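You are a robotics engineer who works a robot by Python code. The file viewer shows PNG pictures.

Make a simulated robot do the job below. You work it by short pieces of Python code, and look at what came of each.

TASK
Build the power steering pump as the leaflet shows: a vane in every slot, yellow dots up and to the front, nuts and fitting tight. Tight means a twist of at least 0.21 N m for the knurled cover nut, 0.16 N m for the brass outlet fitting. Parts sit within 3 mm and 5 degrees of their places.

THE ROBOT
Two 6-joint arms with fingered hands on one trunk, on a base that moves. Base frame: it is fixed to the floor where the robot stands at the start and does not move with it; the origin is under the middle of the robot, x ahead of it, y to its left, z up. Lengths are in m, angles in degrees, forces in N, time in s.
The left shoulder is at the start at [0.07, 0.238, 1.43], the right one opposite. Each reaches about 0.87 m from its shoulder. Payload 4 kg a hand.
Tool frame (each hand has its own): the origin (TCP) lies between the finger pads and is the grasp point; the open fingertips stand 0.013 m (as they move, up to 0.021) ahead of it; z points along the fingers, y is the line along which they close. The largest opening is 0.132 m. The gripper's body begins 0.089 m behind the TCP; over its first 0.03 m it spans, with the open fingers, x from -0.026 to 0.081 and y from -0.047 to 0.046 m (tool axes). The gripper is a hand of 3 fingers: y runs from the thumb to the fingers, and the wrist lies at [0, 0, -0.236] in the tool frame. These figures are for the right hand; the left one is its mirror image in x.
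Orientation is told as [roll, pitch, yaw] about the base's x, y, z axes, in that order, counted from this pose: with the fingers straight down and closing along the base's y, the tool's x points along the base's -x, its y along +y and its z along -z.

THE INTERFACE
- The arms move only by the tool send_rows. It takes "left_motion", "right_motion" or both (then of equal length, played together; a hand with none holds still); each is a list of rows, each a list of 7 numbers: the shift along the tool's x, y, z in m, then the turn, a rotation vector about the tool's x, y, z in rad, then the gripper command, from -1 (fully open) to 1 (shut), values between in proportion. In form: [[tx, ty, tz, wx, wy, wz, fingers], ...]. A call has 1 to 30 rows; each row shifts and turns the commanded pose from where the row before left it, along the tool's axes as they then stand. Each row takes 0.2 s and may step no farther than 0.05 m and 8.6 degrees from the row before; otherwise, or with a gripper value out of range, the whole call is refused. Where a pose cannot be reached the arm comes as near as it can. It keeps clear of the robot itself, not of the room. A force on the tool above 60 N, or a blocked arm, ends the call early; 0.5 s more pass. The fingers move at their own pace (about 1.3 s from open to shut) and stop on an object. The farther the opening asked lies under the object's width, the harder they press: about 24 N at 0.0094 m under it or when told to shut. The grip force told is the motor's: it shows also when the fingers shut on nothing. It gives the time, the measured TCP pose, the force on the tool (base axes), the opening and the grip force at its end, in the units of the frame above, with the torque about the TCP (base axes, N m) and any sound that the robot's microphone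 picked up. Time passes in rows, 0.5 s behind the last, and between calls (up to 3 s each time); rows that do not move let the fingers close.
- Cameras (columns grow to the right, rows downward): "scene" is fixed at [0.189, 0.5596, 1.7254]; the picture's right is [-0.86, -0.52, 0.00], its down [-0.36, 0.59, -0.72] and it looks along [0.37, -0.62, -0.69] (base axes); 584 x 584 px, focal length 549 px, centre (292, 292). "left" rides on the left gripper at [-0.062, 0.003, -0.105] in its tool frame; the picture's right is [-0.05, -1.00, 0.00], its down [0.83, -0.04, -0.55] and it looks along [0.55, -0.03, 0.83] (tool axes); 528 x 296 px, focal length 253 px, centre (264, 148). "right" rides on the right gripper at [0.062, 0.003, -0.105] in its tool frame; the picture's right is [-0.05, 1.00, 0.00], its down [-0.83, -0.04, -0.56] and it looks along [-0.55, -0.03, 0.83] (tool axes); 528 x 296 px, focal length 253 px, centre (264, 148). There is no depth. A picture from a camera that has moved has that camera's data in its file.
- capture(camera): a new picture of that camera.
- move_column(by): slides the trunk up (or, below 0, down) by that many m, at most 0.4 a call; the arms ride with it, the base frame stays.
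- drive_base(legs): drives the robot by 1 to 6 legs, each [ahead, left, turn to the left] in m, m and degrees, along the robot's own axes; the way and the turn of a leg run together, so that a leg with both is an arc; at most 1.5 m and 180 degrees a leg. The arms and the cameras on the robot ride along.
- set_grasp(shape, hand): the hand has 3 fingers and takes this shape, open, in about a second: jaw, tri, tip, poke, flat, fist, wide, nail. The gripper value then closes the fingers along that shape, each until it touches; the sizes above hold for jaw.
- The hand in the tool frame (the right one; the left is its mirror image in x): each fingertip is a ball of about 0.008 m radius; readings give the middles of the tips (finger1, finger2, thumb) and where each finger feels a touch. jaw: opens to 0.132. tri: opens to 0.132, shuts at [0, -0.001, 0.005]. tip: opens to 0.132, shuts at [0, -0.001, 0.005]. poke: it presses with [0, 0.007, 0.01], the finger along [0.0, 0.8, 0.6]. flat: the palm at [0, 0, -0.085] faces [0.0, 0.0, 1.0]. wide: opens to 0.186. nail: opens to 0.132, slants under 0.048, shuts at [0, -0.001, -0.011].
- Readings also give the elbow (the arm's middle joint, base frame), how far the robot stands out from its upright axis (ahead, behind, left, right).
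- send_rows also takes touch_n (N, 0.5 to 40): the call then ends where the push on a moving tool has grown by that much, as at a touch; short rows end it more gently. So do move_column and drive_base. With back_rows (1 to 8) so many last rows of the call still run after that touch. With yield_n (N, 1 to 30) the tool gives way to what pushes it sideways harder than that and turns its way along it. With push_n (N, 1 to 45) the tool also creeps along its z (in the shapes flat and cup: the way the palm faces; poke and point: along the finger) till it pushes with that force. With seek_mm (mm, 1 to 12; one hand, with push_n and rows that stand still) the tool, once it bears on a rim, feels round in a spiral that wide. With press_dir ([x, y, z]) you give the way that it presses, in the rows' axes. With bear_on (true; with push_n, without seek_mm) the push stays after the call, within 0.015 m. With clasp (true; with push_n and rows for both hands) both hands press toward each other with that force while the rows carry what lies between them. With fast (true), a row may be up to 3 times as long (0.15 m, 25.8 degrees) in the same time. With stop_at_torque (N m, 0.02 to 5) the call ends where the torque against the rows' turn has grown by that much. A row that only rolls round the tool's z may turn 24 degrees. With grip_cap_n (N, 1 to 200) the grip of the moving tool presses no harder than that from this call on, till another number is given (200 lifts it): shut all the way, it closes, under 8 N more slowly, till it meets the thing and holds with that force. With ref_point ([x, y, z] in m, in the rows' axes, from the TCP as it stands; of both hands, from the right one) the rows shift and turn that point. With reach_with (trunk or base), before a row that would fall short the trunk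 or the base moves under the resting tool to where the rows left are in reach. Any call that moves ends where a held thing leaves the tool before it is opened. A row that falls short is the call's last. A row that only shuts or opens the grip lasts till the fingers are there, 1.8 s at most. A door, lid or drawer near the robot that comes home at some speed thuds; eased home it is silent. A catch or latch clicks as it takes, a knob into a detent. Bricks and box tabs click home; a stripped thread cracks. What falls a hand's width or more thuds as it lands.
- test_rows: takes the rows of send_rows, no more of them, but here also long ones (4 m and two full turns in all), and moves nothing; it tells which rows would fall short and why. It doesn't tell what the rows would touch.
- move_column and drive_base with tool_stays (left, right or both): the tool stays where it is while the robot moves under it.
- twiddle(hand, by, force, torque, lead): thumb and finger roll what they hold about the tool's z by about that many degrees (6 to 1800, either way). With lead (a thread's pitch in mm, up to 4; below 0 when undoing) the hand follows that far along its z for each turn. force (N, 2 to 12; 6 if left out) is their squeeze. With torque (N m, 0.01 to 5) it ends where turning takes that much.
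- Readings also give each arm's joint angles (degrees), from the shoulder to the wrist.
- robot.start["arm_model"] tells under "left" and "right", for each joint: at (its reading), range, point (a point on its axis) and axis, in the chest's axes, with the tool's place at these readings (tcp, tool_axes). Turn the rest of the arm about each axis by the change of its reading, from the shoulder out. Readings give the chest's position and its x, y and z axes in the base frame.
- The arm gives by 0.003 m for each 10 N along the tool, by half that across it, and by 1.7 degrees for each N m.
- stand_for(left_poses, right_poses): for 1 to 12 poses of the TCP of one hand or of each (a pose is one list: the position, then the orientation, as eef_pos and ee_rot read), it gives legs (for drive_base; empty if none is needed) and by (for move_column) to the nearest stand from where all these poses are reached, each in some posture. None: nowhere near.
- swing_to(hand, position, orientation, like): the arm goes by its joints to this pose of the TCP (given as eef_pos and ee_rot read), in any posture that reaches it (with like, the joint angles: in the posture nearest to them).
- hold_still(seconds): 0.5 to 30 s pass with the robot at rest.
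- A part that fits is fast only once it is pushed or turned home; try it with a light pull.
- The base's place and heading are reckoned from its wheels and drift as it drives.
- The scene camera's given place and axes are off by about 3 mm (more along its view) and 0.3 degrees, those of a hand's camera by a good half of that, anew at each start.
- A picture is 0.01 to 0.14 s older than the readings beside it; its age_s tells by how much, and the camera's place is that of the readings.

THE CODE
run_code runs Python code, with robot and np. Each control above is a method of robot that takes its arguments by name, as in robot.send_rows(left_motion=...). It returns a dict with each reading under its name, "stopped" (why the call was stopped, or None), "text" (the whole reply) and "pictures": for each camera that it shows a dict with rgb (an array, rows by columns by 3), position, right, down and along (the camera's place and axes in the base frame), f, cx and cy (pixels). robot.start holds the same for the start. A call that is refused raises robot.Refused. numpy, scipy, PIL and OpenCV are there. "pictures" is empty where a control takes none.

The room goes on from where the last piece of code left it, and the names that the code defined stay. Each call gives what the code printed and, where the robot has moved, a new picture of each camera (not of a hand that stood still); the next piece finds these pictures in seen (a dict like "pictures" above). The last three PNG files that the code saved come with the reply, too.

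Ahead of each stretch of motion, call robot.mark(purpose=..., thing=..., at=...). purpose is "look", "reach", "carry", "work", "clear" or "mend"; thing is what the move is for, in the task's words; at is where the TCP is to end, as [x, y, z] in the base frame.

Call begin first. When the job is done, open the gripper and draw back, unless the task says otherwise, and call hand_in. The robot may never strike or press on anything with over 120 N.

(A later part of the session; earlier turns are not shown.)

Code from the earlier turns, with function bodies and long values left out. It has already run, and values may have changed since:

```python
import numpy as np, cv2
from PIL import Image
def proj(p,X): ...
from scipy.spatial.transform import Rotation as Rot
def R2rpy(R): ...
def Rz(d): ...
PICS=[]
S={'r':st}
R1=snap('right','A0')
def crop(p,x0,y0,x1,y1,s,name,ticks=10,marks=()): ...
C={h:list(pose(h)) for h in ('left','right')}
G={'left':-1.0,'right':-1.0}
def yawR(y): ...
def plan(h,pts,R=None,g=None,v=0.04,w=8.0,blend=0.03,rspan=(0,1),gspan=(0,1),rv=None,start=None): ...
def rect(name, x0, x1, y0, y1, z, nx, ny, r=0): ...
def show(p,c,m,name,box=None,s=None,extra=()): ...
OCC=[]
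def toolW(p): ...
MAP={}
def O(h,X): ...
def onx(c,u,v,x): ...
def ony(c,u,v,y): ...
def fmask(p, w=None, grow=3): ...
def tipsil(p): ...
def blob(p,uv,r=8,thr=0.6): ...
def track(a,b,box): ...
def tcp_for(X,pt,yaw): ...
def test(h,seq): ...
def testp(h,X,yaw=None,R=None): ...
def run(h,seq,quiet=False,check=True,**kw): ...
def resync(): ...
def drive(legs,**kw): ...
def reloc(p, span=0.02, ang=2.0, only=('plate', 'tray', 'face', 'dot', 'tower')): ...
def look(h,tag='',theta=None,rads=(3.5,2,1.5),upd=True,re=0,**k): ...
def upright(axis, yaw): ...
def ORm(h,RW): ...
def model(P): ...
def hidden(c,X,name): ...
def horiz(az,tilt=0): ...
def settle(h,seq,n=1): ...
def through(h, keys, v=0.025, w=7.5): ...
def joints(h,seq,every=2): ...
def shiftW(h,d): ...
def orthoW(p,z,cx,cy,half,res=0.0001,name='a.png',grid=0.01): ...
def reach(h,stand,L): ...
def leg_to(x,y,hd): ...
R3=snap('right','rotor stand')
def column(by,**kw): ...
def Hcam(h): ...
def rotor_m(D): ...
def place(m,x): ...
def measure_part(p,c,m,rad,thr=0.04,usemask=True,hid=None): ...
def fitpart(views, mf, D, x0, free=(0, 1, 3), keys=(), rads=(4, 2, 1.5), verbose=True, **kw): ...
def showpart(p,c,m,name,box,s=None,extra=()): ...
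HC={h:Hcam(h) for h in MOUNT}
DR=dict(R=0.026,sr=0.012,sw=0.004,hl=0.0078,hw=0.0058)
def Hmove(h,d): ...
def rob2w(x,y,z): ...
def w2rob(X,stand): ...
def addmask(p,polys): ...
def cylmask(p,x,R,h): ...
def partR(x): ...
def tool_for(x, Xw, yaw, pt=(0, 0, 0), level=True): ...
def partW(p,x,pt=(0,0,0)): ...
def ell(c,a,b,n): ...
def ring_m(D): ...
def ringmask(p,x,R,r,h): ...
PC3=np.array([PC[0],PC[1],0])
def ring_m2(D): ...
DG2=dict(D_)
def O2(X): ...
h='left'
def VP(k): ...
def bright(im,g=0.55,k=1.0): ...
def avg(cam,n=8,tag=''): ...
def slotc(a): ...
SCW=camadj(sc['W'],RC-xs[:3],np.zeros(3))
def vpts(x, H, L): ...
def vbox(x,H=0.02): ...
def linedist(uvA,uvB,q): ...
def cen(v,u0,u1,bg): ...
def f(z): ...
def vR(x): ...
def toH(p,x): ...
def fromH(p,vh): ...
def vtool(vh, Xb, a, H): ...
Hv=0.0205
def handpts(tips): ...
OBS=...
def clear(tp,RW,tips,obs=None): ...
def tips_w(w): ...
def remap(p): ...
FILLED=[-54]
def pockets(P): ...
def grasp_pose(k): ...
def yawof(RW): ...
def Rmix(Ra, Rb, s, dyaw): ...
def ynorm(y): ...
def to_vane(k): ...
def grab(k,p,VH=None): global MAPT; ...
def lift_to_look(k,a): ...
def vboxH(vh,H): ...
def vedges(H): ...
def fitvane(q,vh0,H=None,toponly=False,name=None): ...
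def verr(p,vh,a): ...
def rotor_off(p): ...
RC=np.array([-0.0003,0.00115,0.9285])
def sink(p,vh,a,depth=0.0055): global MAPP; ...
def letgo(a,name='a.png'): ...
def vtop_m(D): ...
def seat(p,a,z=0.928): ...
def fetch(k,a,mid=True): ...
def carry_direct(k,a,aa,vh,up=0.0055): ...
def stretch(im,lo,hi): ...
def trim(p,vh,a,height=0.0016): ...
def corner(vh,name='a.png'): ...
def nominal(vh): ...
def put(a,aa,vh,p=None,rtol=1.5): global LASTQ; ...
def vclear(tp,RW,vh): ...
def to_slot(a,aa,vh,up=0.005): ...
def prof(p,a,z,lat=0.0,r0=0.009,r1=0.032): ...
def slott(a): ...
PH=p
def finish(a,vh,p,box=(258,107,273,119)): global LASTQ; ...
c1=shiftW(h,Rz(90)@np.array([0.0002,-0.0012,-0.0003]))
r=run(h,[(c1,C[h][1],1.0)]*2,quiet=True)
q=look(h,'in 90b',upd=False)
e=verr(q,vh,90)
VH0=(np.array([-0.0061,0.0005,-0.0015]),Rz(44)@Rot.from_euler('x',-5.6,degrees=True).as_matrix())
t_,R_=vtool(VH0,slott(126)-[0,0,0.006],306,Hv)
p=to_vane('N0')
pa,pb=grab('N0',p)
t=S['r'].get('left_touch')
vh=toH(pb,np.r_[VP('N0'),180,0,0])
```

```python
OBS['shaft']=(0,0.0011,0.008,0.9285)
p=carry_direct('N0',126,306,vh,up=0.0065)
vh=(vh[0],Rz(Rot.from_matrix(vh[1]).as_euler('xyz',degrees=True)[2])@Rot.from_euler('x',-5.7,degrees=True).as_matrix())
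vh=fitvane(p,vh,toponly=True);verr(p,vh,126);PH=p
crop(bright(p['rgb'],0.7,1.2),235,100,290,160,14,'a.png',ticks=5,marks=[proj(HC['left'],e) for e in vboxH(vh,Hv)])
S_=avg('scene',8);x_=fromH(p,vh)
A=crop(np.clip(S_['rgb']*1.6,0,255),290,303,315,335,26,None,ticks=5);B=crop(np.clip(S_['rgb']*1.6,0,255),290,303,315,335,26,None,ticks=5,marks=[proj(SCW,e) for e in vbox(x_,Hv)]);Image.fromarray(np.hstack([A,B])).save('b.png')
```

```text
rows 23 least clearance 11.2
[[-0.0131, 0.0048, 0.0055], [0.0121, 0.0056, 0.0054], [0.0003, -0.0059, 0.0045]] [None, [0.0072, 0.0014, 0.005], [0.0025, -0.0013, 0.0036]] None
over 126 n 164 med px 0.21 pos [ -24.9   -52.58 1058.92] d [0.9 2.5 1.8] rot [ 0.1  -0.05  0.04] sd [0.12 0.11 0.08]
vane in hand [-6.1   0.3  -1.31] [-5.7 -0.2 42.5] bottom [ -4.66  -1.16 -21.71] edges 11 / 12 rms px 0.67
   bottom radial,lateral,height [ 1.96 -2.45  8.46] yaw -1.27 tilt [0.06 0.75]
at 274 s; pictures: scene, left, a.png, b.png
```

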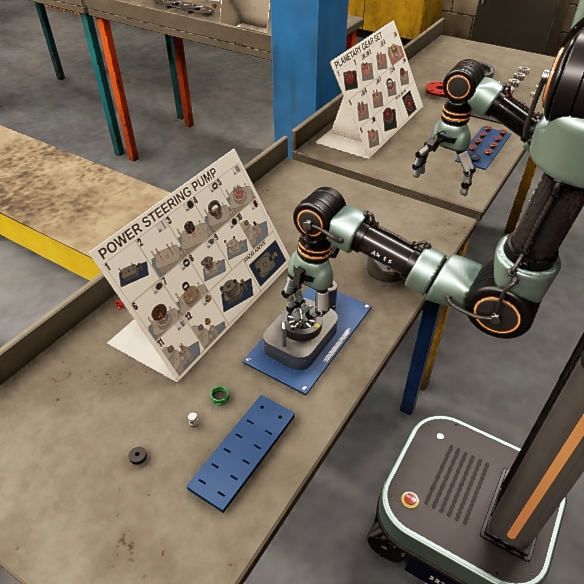

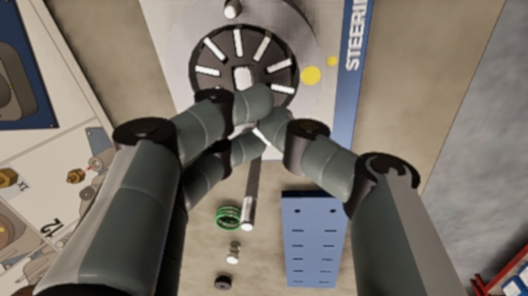

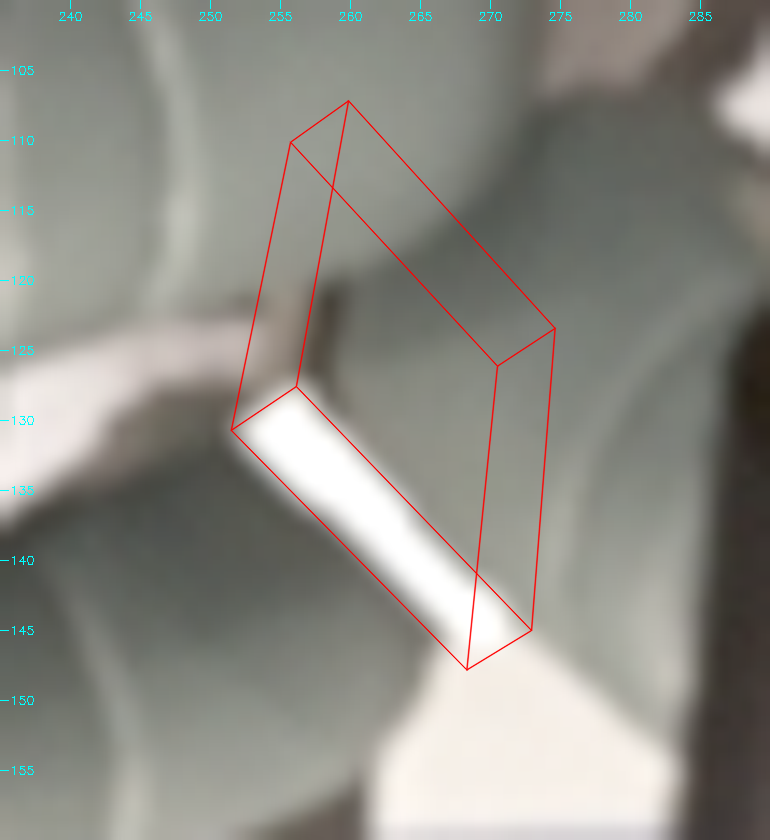

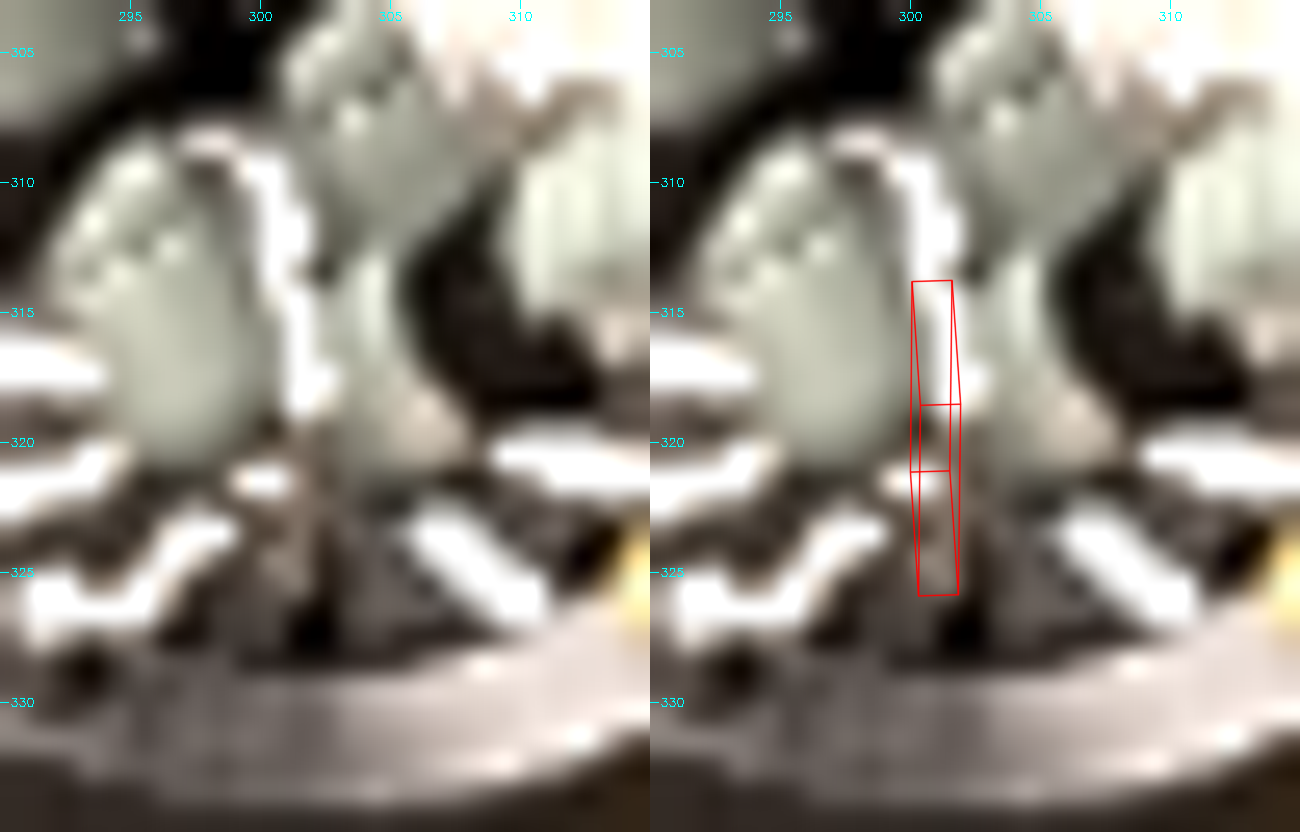

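```python
def slott(a): 
    r_={90:0.01975,-90:0.0202,126:0.0200}.get(a,0.0197);return RC+Rz(a)@[r_,0,0]
p,e=trim(PH,vh,126,0.002)
if abs(e[1])>0.7 or abs(e[0])>0.9:
    p,e=trim(p,vh,126,0.0013)
PH=p
S_=avg('scene',8);x_=fromH(p,vh)
A=crop(np.clip(S_['rgb']*1.6,0,255),290,303,315,335,26,None,ticks=5);B=crop(np.clip(S_['rgb']*1.6,0,255),290,303,315,335,26,None,ticks=5,marks=[proj(SCW,e) for e in vbox(x_,Hv)]);Image.fromarray(np.hstack([A,B])).save('b.png')
```

```text
bottom radial,lateral,height [ 1.66 -2.45  8.46] yaw -1.27 tilt [0.06 0.75]
mouth 126 n 173 med px 0.18 pos [ -24.4   -56.23 1051.21] d [1.  2.1 0.7] rot [0.03 0.12 0.01] sd [0.12 0.11 0.08]
   bottom radial,lateral,height [-0.3   0.5   0.76] yaw -0.01 tilt [0.02 0.8 ]
at 275 s; pictures: scene, left, b.png
```

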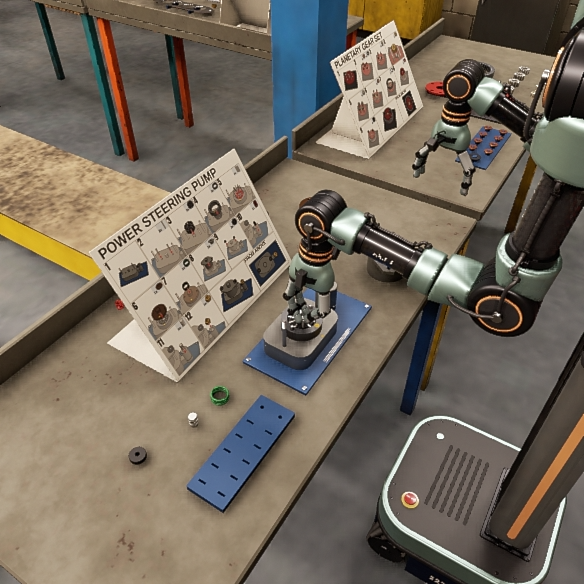

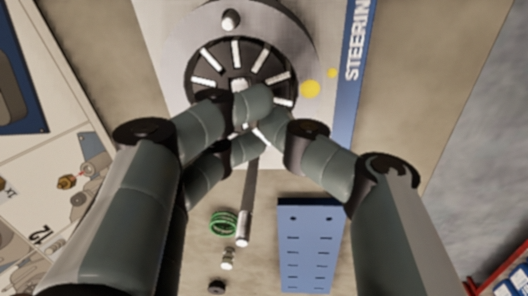

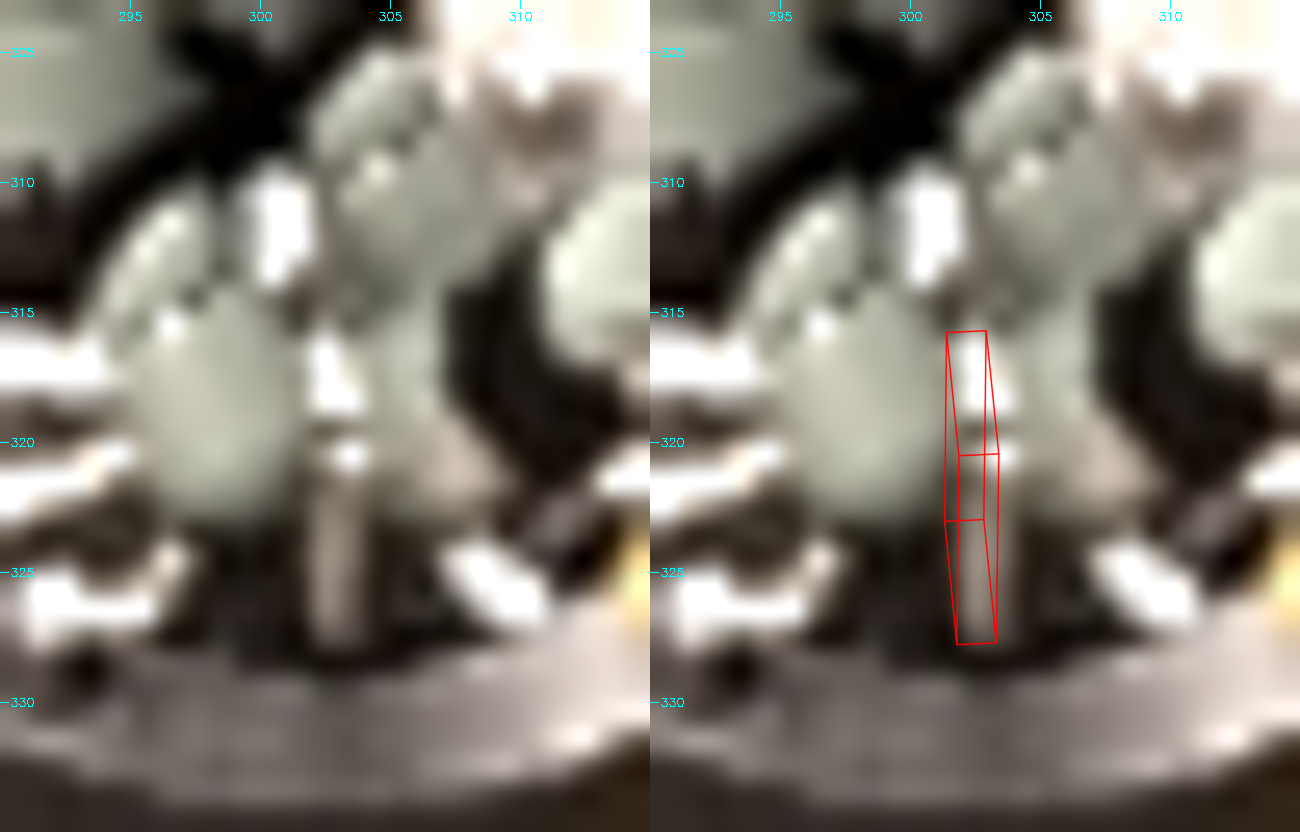

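```python
vh=(vh[0]-0.0003*vh[1][:,1],vh[1])
p,e=trim(PH,vh,126,0.001)
PH=p
if abs(e[1])<0.6 and abs(e[0])<1.0: finish(126,vh,PH,box=(252,128,266,141))
```

```text
bottom radial,lateral,height [-0.3   0.8   0.76] yaw -0.01 tilt [0.02 0.8 ]
mouth 126 n 171 med px 0.18 pos [ -24.35  -55.27 1051.73] d [0.8 2.1 0.8] rot [0.08 0.09 0.17] sd [0.11 0.1  0.08]
   bottom radial,lateral,height [0.3  0.18 1.21] yaw -0.05 tilt [0.01 0.75]
   bottom radial,lateral,height [0.3  0.18 1.21] yaw -0.05 tilt [0.01 0.75]
[[-0.0131, 0.0048, 0.0055], [0.0121, 0.0056, 0.0054], [0.0003, -0.0059, 0.0045]] [None, [0.0069, 0.001, 0.0052], [0.0032, -0.0011, 0.0038]] [0.1, 0.7, 0.2] None
in 126 n 160 med px 0.19 pos [ -24.4   -56.19 1044.9 ] d [0.5 1.3 0.7] rot [0.14 0.02 0.16] sd [0.12 0.12 0.08]
   bottom radial,lateral,height [-0.4   0.56 -5.52] yaw -0.06 tilt [0.1  0.76]
   top face moved px [-0.32  0.41]
moved [ 0.43 -0.23]
   bottom radial,lateral,height [-0.4   0.56 -5.52] yaw -0.06 tilt [0.1  0.76]
sound: [] None
after 126 n 191 med px 0.18 pos [ -25.29  -56.65 1083.95] d [-0.4  0.8 -0.2] rot [ 0.17 -0.03  0.14] sd [0.17 0.12 0.11]
slot 126 radial,lateral [19.65 -0.29] yaw -0.0 {'l': np.float64(13.1), 't': np.float64(2.9)}
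at 279 s; pictures: scene, left, b.png, c.png
```

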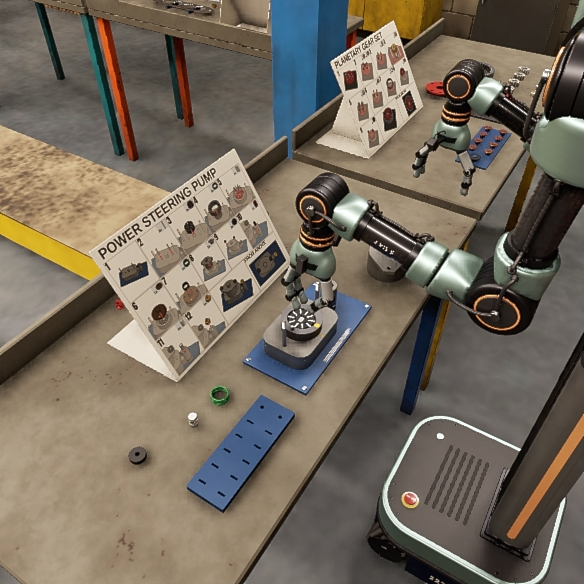

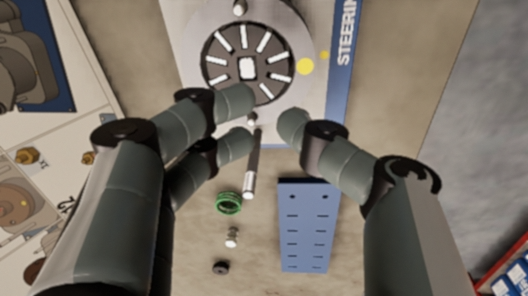

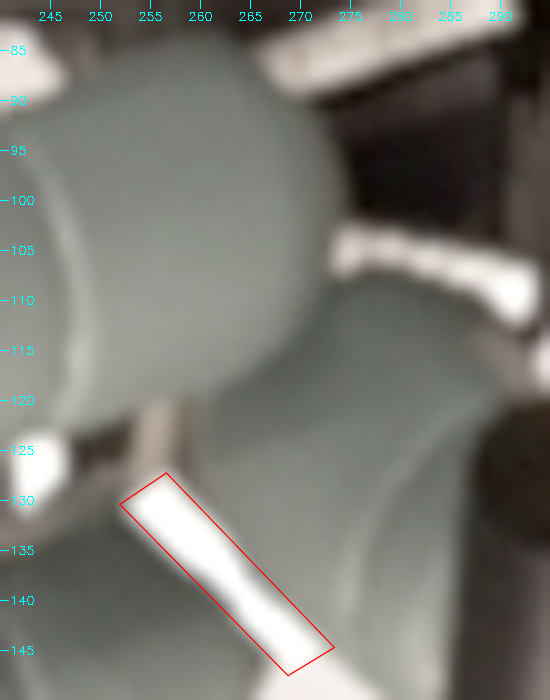

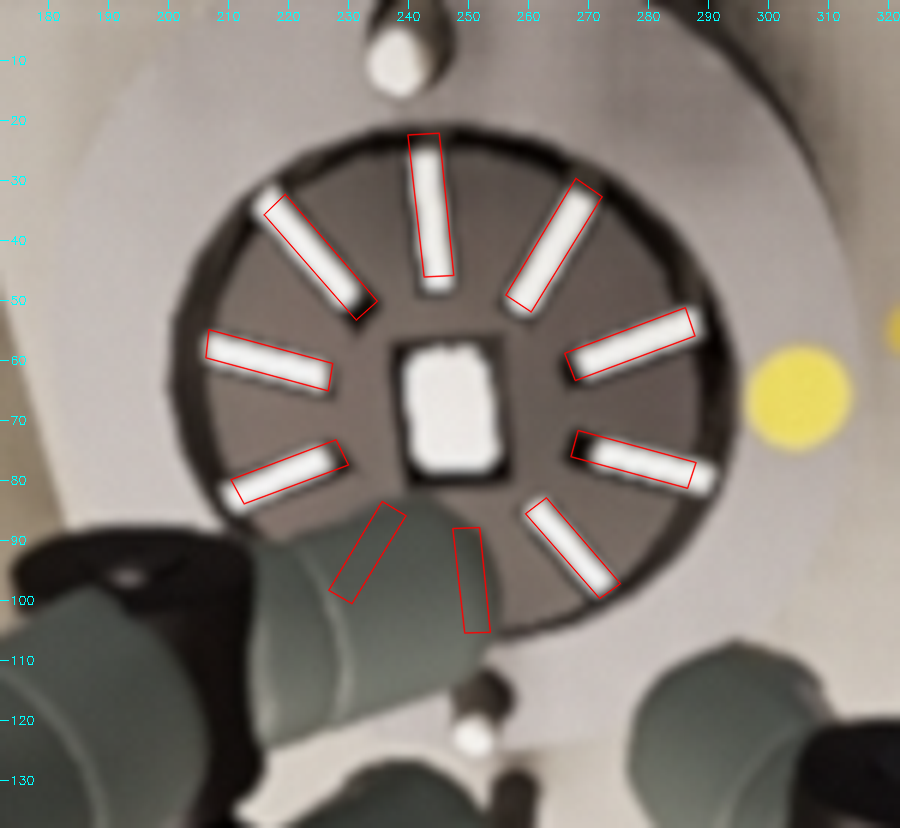

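```python
AF=[q for q in PICS if q.get('tag','').startswith('after ') and q['tag'][6:].lstrip('-').isdigit()]
order=[int(q['tag'][6:]) for q in AF];print(order)
for a in FILLED:
    i0=0 if a==-54 else order.index(a);vs=[]
    for q in AF[i0:]:
        uv=proj(q['W'],np.concatenate(vbox(np.r_[slott(a)[:2],0.928,a,0,0],Hv)[:1])).astype(int)
        if uv[:,1].min()>5 and (q is AF[i0] or q['mask'][uv[:,1],uv[:,0]].max()==0): vs.append((q,q['W']))
    D_=dict(l=0.0065,t=0.0015);x=fitpart(vs,vtop_m,D_,[*slott(a)[:2],0.928,a],free=(0,1,2,3) if len(vs)>2 else (0,1,3),keys=('l','t'),rads=(3,2,1.2),verbose=False,usemask=False)
    print(a,len(vs),'r,lat from pump centre',(Rz(-a)@(x[:3]-PC3)*1000)[:2].round(2),'z',round(x[2]*1000,2),'yaw',round(x[3]-a,1),round(D_['l']*2000,1))
def rot_only(D):
    m=rotor_m(D);return {k:v for k,v in m.items() if not k.startswith('slot')}
xo=fitpart([(q,q['W']) for q in AF],rot_only,dict(DR),[*RC,90],free=(0,1,2,3),keys=('R','hl','hw'),rads=(1.5,1.2))
xg=fitpart([(q,q['W']) for q in AF],ring_m2,dict(DG2),[-0.0004,0.0007,0.928,-90],free=(0,1,2,3),keys=('R','a','b','dy','dr'),rads=(1.5,1.2))
def shaft_m(D):
    r_=rect('h',-D['l'],D['l'],-D['w'],D['w'],0,5,4,0.003);return {'s':(np.concatenate([x[0] for x in r_.values()]),np.concatenate([x[1] for x in r_.values()]),-1,None)}
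xs_=fitpart([(q,q['W']) for q in AF],shaft_m,dict(l=0.007,w=0.005),[0,0.0012,0.9275,90],free=(0,1,2,3),keys=('l','w'),rads=(1.5,1.2))
```

```text
[162, -162, -126, 18, 54, -18, -90, 90, 126]
-54 5 r,lat from pump centre [21.11 -0.19] z 928.96 yaw 0.0 13.0
162 7 r,lat from pump centre [22.    0.56] z 929.11 yaw 1.0 12.9
-162 6 r,lat from pump centre [20.99  0.28] z 929.78 yaw 0.4 13.0
-126 6 r,lat from pump centre [19.55 -0.18] z 929.09 yaw 1.2 13.0
18 3 r,lat from pump centre [20.71 -0.16] z 928.57 yaw 3.0 13.0
54 3 r,lat from pump centre [19.27 -0.11] z 928.96 yaw 1.3 13.1
-18 3 r,lat from pump centre [19.61 -0.32] z 929.05 yaw 1.2 13.0
-90 2 r,lat from pump centre [18.97 -0.25] z 928.0 yaw 0.5 12.9
90 1 r,lat from pump centre [18.71 -0.01] z 928.0 yaw -0.4 13.0
126 1 r,lat from pump centre [19.78 -0.02] z 928.0 yaw -0.0 13.1
part [ -0.26   0.92 928.98] [89.7  0.   0. ] n 216 med px 0.23 sd [0.02 0.03 0.1  0.31 0.02 0.03 0.04] {'R': 25.7, 'hl': 8.03, 'hw': 6.04}
part [ -0.38   0.5  929.81] [-89.92   0.     0.  ] n 386 med px 0.19 sd [0.02 0.02 0.06 0.05 0.02 0.02 0.02 0.03 0.02] {'R': 42.01, 'a': 27.24, 'b': 29.74, 'dy': 35.76, 'dr': 4.52}
part [  0.05   1.12 928.09] [90.68  0.    0.  ] n 67 med px 0.10 sd [0.03 0.06 0.24 0.62 0.03 0.03] {'l': 6.74, 'w': 4.61}
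at 279 s; pictures: none, as the robot has not moved
```

```python
OCC[:]=[o for o in OCC if o[0]!='ring']+[('ring',0,0.0006,0.042,0.9,0.9298)];OBS['ring']=(0,0.0006,0.042,0.929)
p=AF[-1];MAP[h]=remap(p);tips=S['r']['left_fingertips'];th_=np.array(tips[2]);print(tips)
RW=Rot.from_euler('y',-12,degrees=True).as_matrix()@yawR(-95)
ball=RC*[1,1,0]+Rz(162)@[0.0238,0.0003,0.929+0.008]
tp=ball-RW@th_;print(tp,[ (tp+RW@np.array(t)).round(4) for t in tips],clear(tp,RW,tips))
robot.mark(purpose='mend',thing='vane',at=[float(v) for v in O(h,tp)])
seq=settle(h,plan(h,[O(h,tp+[0,0,0.012]),O(h,tp+[0,0,0.004])],ORm(h,RW),v=0.012,w=5,rspan=(0,.8),blend=0.005),1)
r=run(h,seq)
p=look(h,'nudge hover',upd=False);t_,R_=toolW(p);print('ball err',((t_+R_@th_-ball)*1000).round(2));PH=p
show(p,p['W'],{'v':(vbox(np.r_[RC[:2]+(Rz(162)@[0.0217,0.0003,0])[:2],0.929,162,0,0],Hv)[0],None)},'a.png',(200,30,360,180),extra=tipsil(p))
```

```text
[[-0.0127, 0.0129, 0.0052], [0.0113, 0.0127, 0.0048], [0.0001, -0.0136, 0.0041]]
[-0.0106  0.0069  0.9438] [array([ 0.0019, -0.0068,  0.9412]), array([0.0037, 0.0171, 0.942 ]), array([-0.023 ,  0.0082,  0.937 ])] {'dwlL': np.float64(8.7), 'dwlR': np.float64(15.9), 'studL': np.float64(34.2), 'studR': np.float64(38.4), 'ring': np.float64(-0.0), 'shaft': np.float64(4.7), 'tower': np.float64(77.7), 'face': np.float64(21.5)}
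t 280.3 left [ 0.5697 -0.1102  0.9509] [12.0, 1.2, -96.8] F [-0.9, -0.1, 0.1] T [0.01, 0.0, 0.03] w 0.0099 g 0.1 stop: None
   meas-cmd mm [ 0.8 -2.8  2.6] deg [ 0.16 -0.06  0.29] q [-7.2, 1.2, 0.0, 106.3, 1.2, -86.9, -5.5]
nudge hover n 133 med px 0.15 pos [ -33.01  -52.24 1052.21] d [1.6 0.5 1.6] rot [0.01 0.04 0.06] sd [0.12 0.11 0.08]
ball err [1.5  0.46 5.56]
at 280 s; pictures: scene, left, a.png
```

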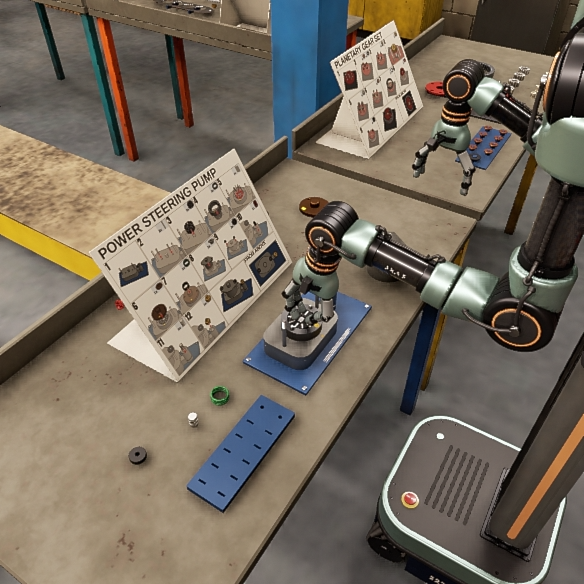

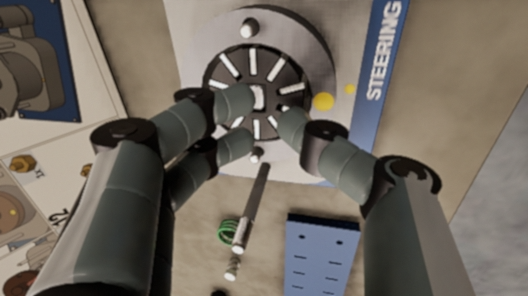

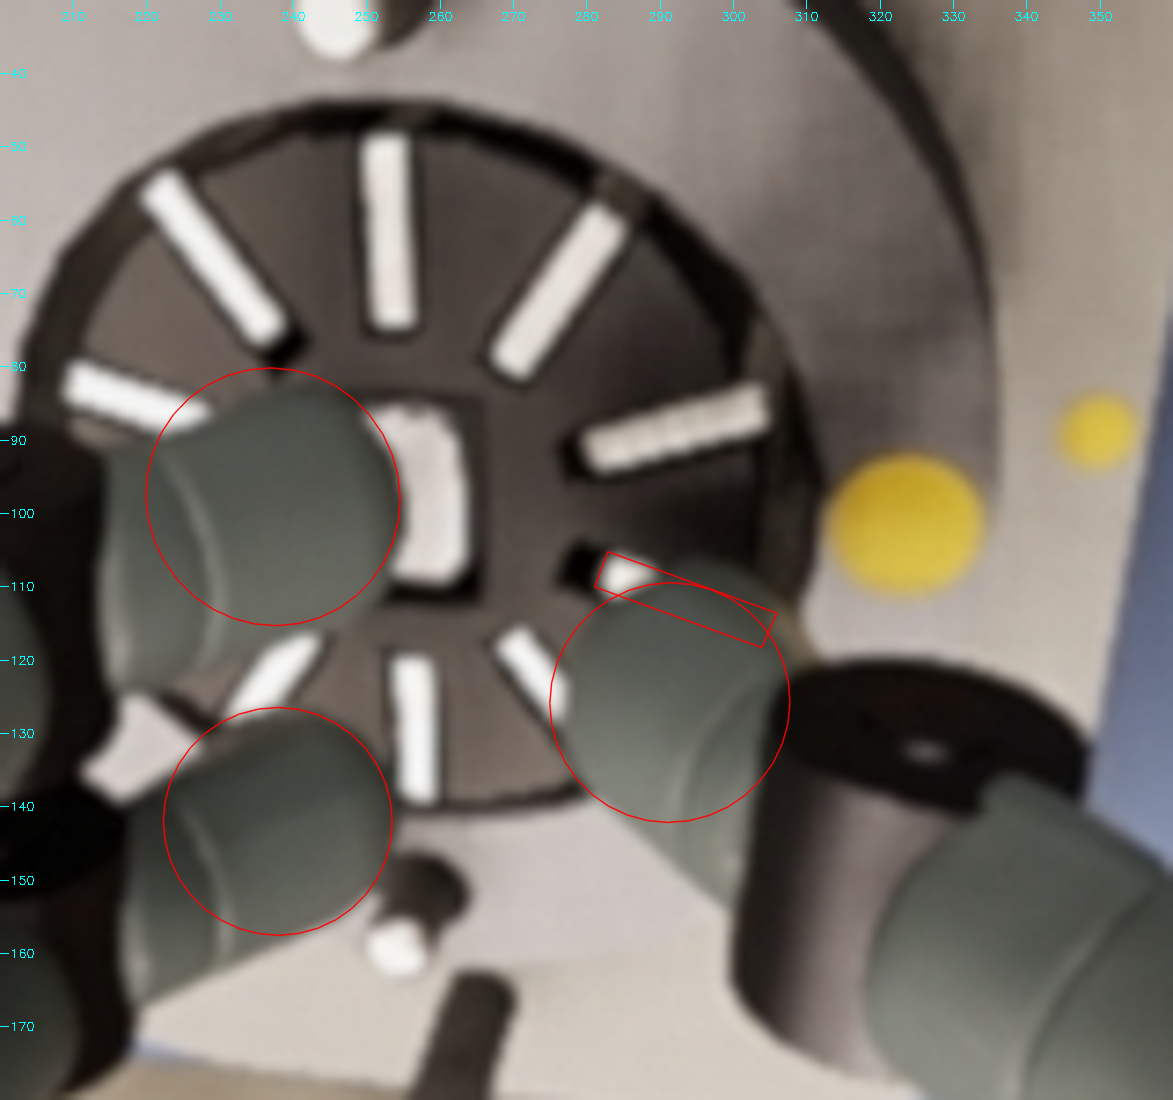

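```python
c1=shiftW(h,[-0.001,-0.0006,-0.003]);c2=c1-[0,0,0.0045]
r=run(h,[(c1+(c2-c1)*s,C[h][1],G[h]) for s in (0,0.25,0.5,0.75,1)],touch_n=3)
print(r['left_fingertips'],r.get('left_touch'))
p=look(h,'nudge touch',upd=False);t_,R_=toolW(p);print('ball err',((t_+R_@th_-ball)*1000).round(2));N1=p
if r.get('left_touch') and r['left_touch'][2] is not None:
    X_=t_+R_@np.array(r['left_touch'][2]);print('contact',(Rz(-162)@(X_-RC*[1,1,0])*1000).round(1))
crop(p,260,85,320,135,16,'a.png',ticks=5)
```

```text
t 281.5 left [ 0.5677 -0.1102  0.9478] [12.0, 1.2, -96.8] F [0.1, 0.3, 1.5] T [0.02, 0.04, -0.04] w 0.0092 g 0.1 stop: stopped in row 3 (left hand): the force on the tool changed by as much as was asked; the commanded pose now lies on the row's line, as far along as the tool got
   meas-cmd mm [ 0.2 -2.2  1.8] deg [ 0.16 -0.06  0.29] q [-7.4, 1.1, 0.0, 105.8, 1.1, -86.3, -5.6]
    ["stopped in row 3 (left hand): the force on the tool changed by as much as was asked; the commanded pose now lies on the row's line, as far along as the tool got"]
[[-0.0127, 0.0129, 0.0052], [0.0113, 0.0127, 0.0048], [0.0001, -0.0136, 0.0041]] [None, None, [-0.0049, -0.016, 0.0146]]
nudge touch n 132 med px 0.16 pos [ -33.76  -52.88 1048.83] d [2.3 0.4 0.5] rot [0.   0.09 0.06] sd [0.11 0.11 0.08]
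ball err [ 0.66 -0.21  2.15]
contact [ 22.2   5.  928.3]
at 281 s; pictures: scene, left, a.png
```

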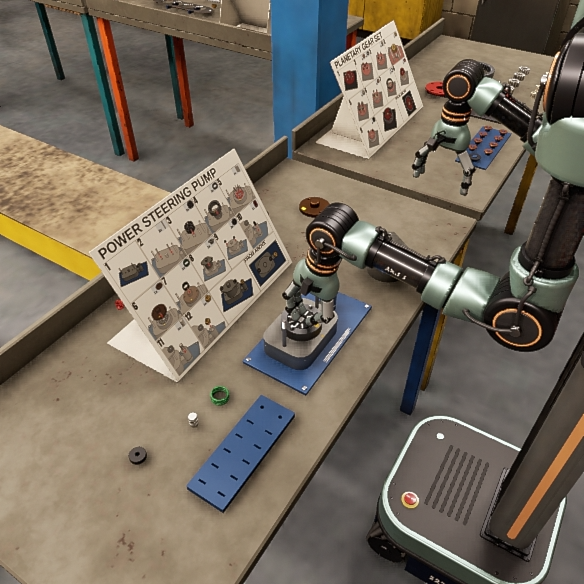

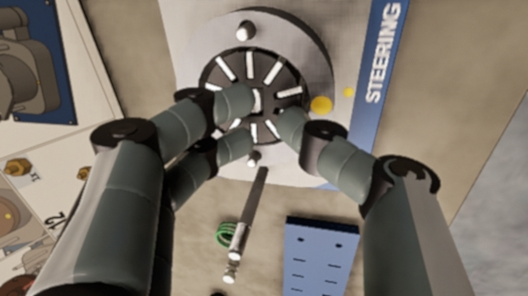

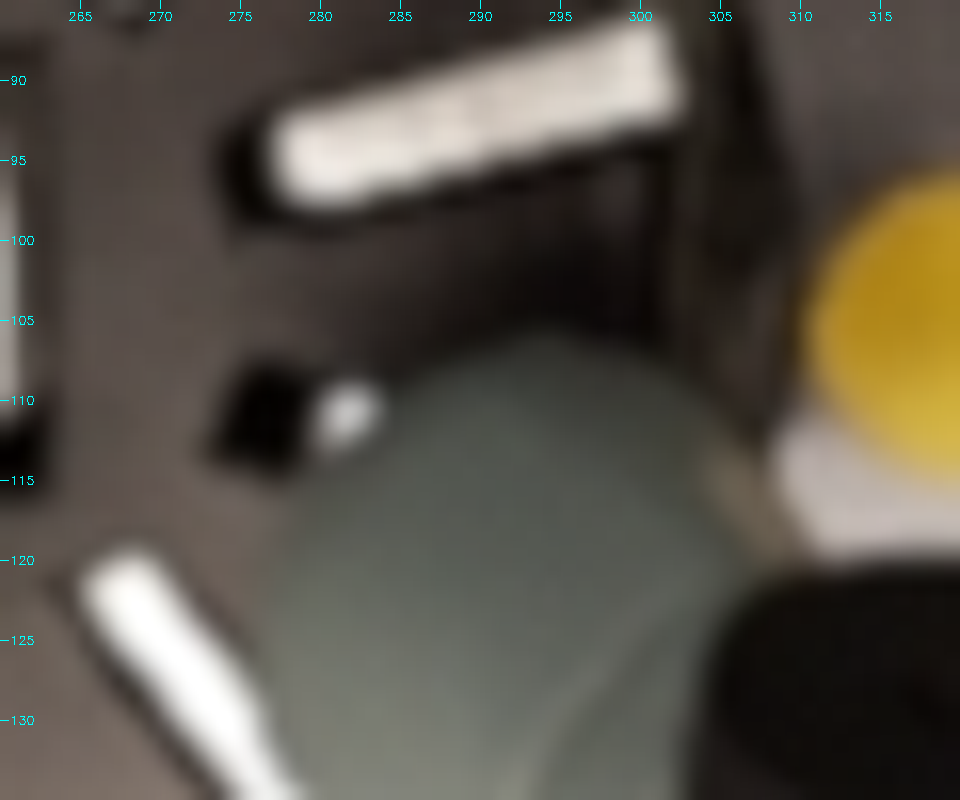

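```python
MAP[h]=remap(N1);t_,R_=toolW(N1)
nail=np.array([0.0049,-0.016,0.0140])
RW=Rot.from_euler('x',-13,degrees=True).as_matrix()@R_
tgt=RC*[1,1,0]+Rz(162)@[0.0268,0.0003,0.929];tp=tgt-RW@nail
print(tp,R2rpy(RW),clear(tp,RW,tips))
seq=settle(h,plan(h,[O(h,t_+[0,0,0.004]),O(h,tp+[0,0,0.003])],ORm(h,RW),v=0.006,w=4,rspan=(0.2,1),blend=0.003),1)
r=run(h,seq)
p=look(h,'nudge hover2',upd=False);t_,R_=toolW(p);e=t_+R_@nail-tgt;print('nail err (radial, lateral, z)',(Rz(-162)@e*1000).round(2));N2=p
c1=shiftW(h,[-e[0],-e[1],-e[2]+0.0015]);c2=c1-[0,0,0.004]
r=run(h,[(c1+(c2-c1)*s,C[h][1],G[h]) for s in (0,0,0.25,0.5,0.75,1)],touch_n=3,quiet=True);print(r['stopped'],r['left_ft_force'],r.get('left_touch'))
p=look(h,'nudge touch2',upd=False);t_,R_=toolW(p);print('nail err',(Rz(-162)@(t_+R_@nail-tgt)*1000).round(2));N3=p
if r.get('left_touch') and r['left_touch'][2] is not None:
    X_=t_+R_@np.array(r['left_touch'][2]);print('contact',(Rz(-162)@(X_-RC*[1,1,0])*1000).round(1))
def vane_view(p,name):
    orthoW(p,0.929,-0.014,0.005,0.018,0.00005,name)
    rr,v=prof(p,162,0.929,lat=0.0003);d=np.gradient(v);print('inner end r',rr[np.argmax(np.where(rr<0.018,d,-9))].round(4))
vane_view(N3,'a.png');vane_view(N2,'b.png')
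```

```text
[-0.0136  0.0069  0.9469] [ 12.9531 -11.7633 -94.6399] {'dwlL': np.float64(9.3), 'dwlR': np.float64(17.4), 'studL': np.float64(25.7), 'studR': np.float64(41.6), 'ring': np.float64(3.0), 'shaft': np.float64(8.0), 'tower': np.float64(78.4), 'face': np.float64(24.5)}
t 282.7 left [ 0.5633 -0.109   0.9507] [12.9, -11.7, -96.7] F [0.4, -0.1, -0.6] T [0.0, 0.0, -0.01] w 0.0088 g 0.1 stop: None
   meas-cmd mm [-0.6 -1.3  0.8] deg [0.07 0.04 0.13] q [-8.1, 12.3, 0.0, 105.0, 24.2, -84.0, -1.1]
nudge hover2 n 96 med px 0.12 pos [ -38.    -28.03 1062.51] d [-0.8  0.3 -1. ] rot [0.21 0.03 0.02] sd [0.15 0.13 0.09]
nail err (radial, lateral, z) [ 1.09 -0.45  2.16]
stopped in row 6 (left hand): the force on the tool changed by as much as was asked; the commanded pose now lies on the row's line, as far along as the tool got [-0.1, -0.7, -0.1] [None, None, [0.0056, -0.0163, 0.0118]]
nudge touch2 n 92 med px 0.12 pos [ -36.74  -29.54 1058.85] d [-0.4 -1.1 -0.7] rot [0.13 0.09 0.07] sd [0.14 0.13 0.09]
nail err [-0.48  0.59 -1.5 ]
contact [ 27.3  -0.  929.4]
inner end r 0.0137
inner end r 0.0157
at 285 s; pictures: scene, left, a.png, b.png
```

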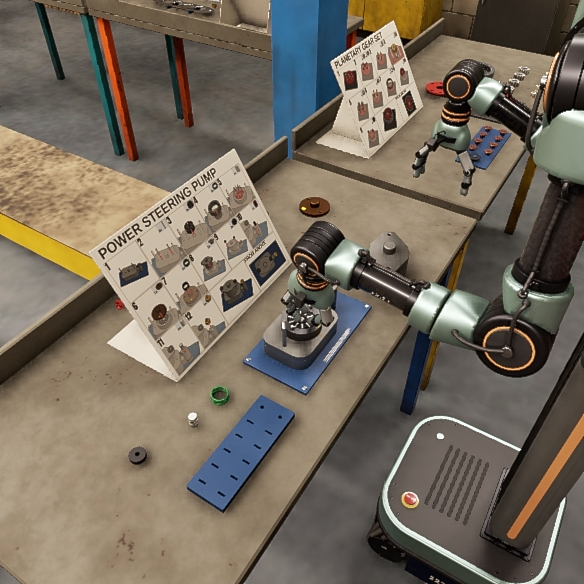

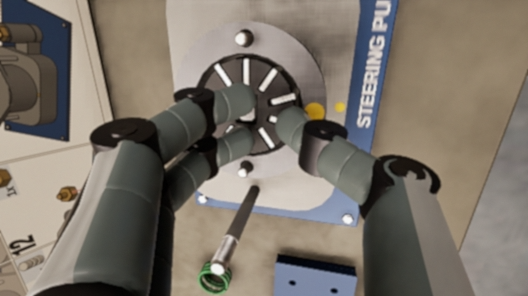

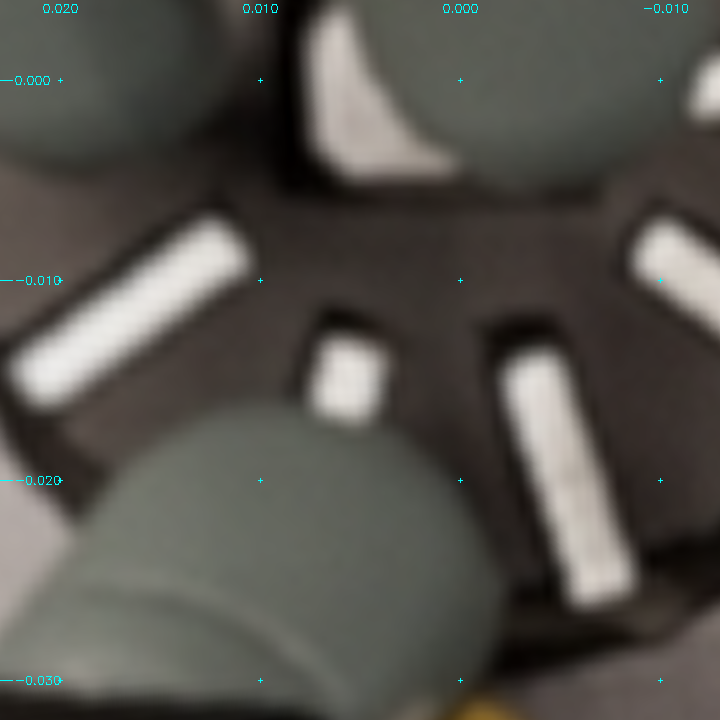

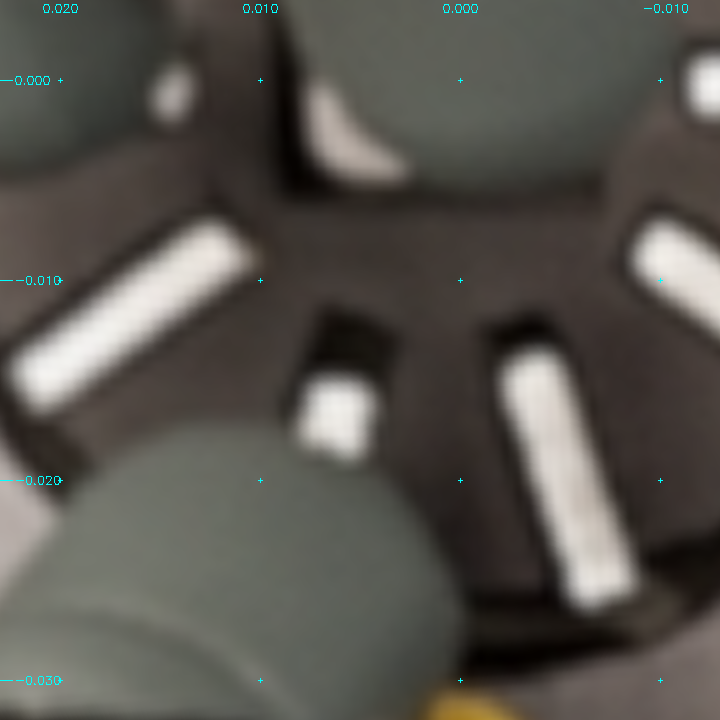

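```python
c0=C[h][0].copy()
robot.mark(purpose='clear',thing='vane',at=[float(v) for v in c0+[0,0,0.03]])
r=run(h,[(c0+[0,0,z],C[h][1],G[h]) for z in (0.001,0.002,0.004,0.012,0.03)],quiet=True)
p=look(h,'nudged',upd=False);N4=p;vane_view(p,'a.png')
D_=dict(l=0.0065,t=0.0015);x=fitpart([(p,p['W'])],vtop_m,D_,[*slott(162)[:2],0.929,162],free=(0,1,3),keys=('l','t'),rads=(3,2,1.2),verbose=False,usemask=False);print((Rz(-162)@(x[:3]-PC3)*1000)[:2].round(2),x[3],D_)
orthoW(p,0.929,0,0.001,0.045,0.00009,'b.png');
```

```text
nudged n 117 med px 0.12 pos [ -37.41  -28.8  1089.86] d [-0.9 -0.4  0.4] rot [0.13 0.15 0.04] sd [0.15 0.13 0.1 ]
inner end r 0.0135
[22.84  0.98] 167.6486655431604 {'l': np.float64(0.009348228466086269), 't': np.float64(0.0016225299476430527)}
at 286 s; pictures: scene, left, a.png, b.png
```

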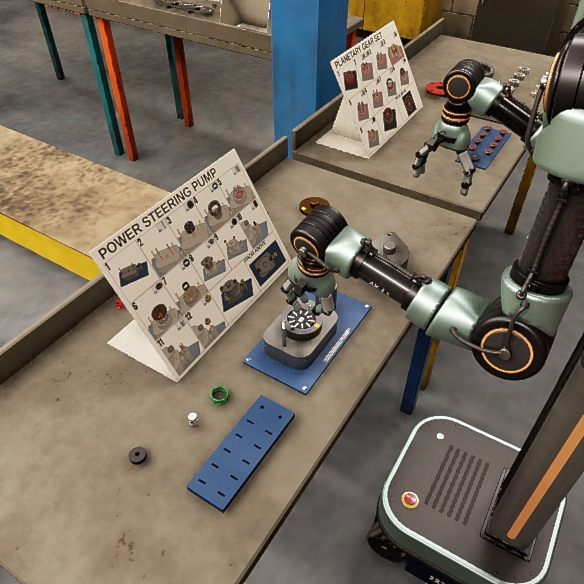

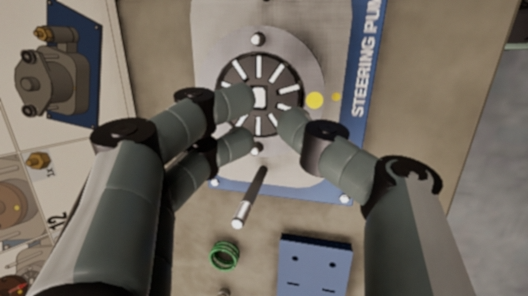

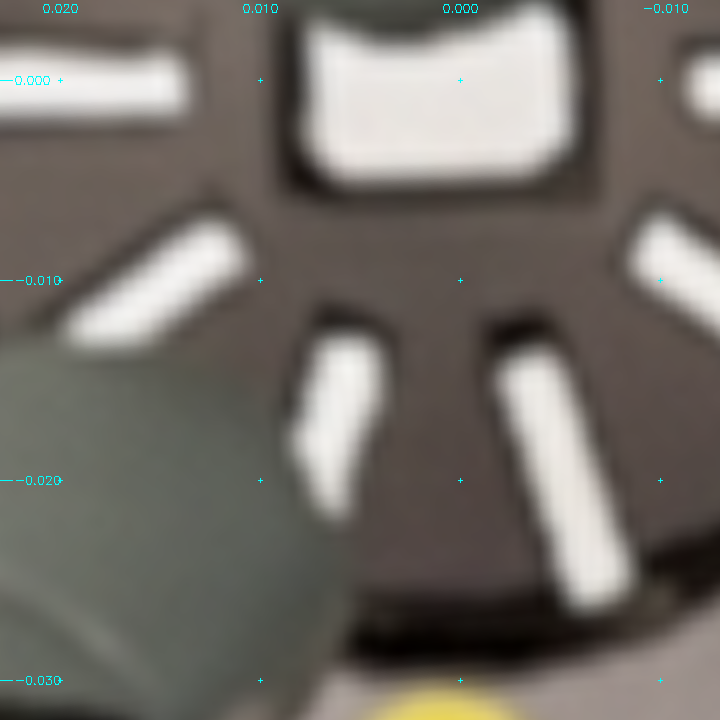

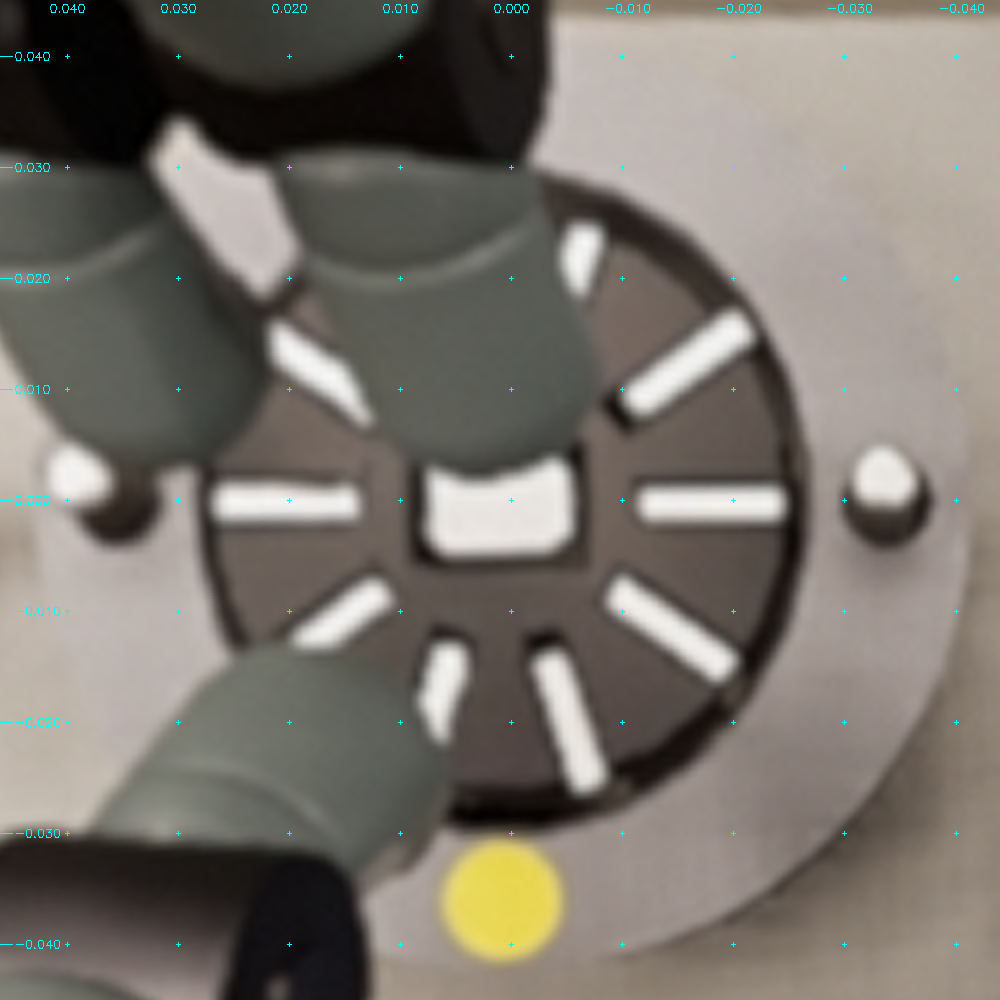

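```python
SA=avg('scene',8)
crop(SA,290,190,340,225,18,'a.png',ticks=5)
# find stored hand pictures that show the plate
Xp=np.array([0.23,-0.43,0.87])
for i,q in enumerate(PICS):
    if 'W' in q and q['cam']!='scene':
        c=q['W'];d=(Xp-c['position'])@c['along']
        if d>0.05:
            uv=proj(c,Xp[None])[0]
            if 0<uv[0]<528 and 0<uv[1]<296: print(i,q['tag'],q['cam'],uv.round(),round(d,3))
for n in ['R0','R1','R3','R4','R5']: print(n,globals()[n].get('tag'))
crop(R1,0,0,528,296,2.6,'b.png',ticks=40)
crop(R3,0,0,528,296,2.6,'c.png',ticks=40)
```

```text
1 A0 right [306. 153.] 0.527
41 level hand high left [220.  68.] 0.61
43 level hand low left [216.  27.] 0.56
44 level hand mouth left [217.  26.] 0.556
45 level hand in left [217.  20.] 0.55
46 released left [217.  20.] 0.55
47 both dowels left [219.  63.] 0.607
61 ring far right [354. 160.] 0.534
62 ring hi right [412. 117.] 0.286
63 ring low right [480. 184.] 0.195
64 at ring right [520. 221.] 0.163
65 ring gripped right [520. 221.] 0.164
66 ring over pump right [397. 286.] 0.474
68 R11 right [398. 286.] 0.473
74 R17 right [394. 283.] 0.482
R0 None
R1 A0
R3 rotor stand
R4 A2
R5 ring far
at 286 s; pictures: a.png, b.png, c.png
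```

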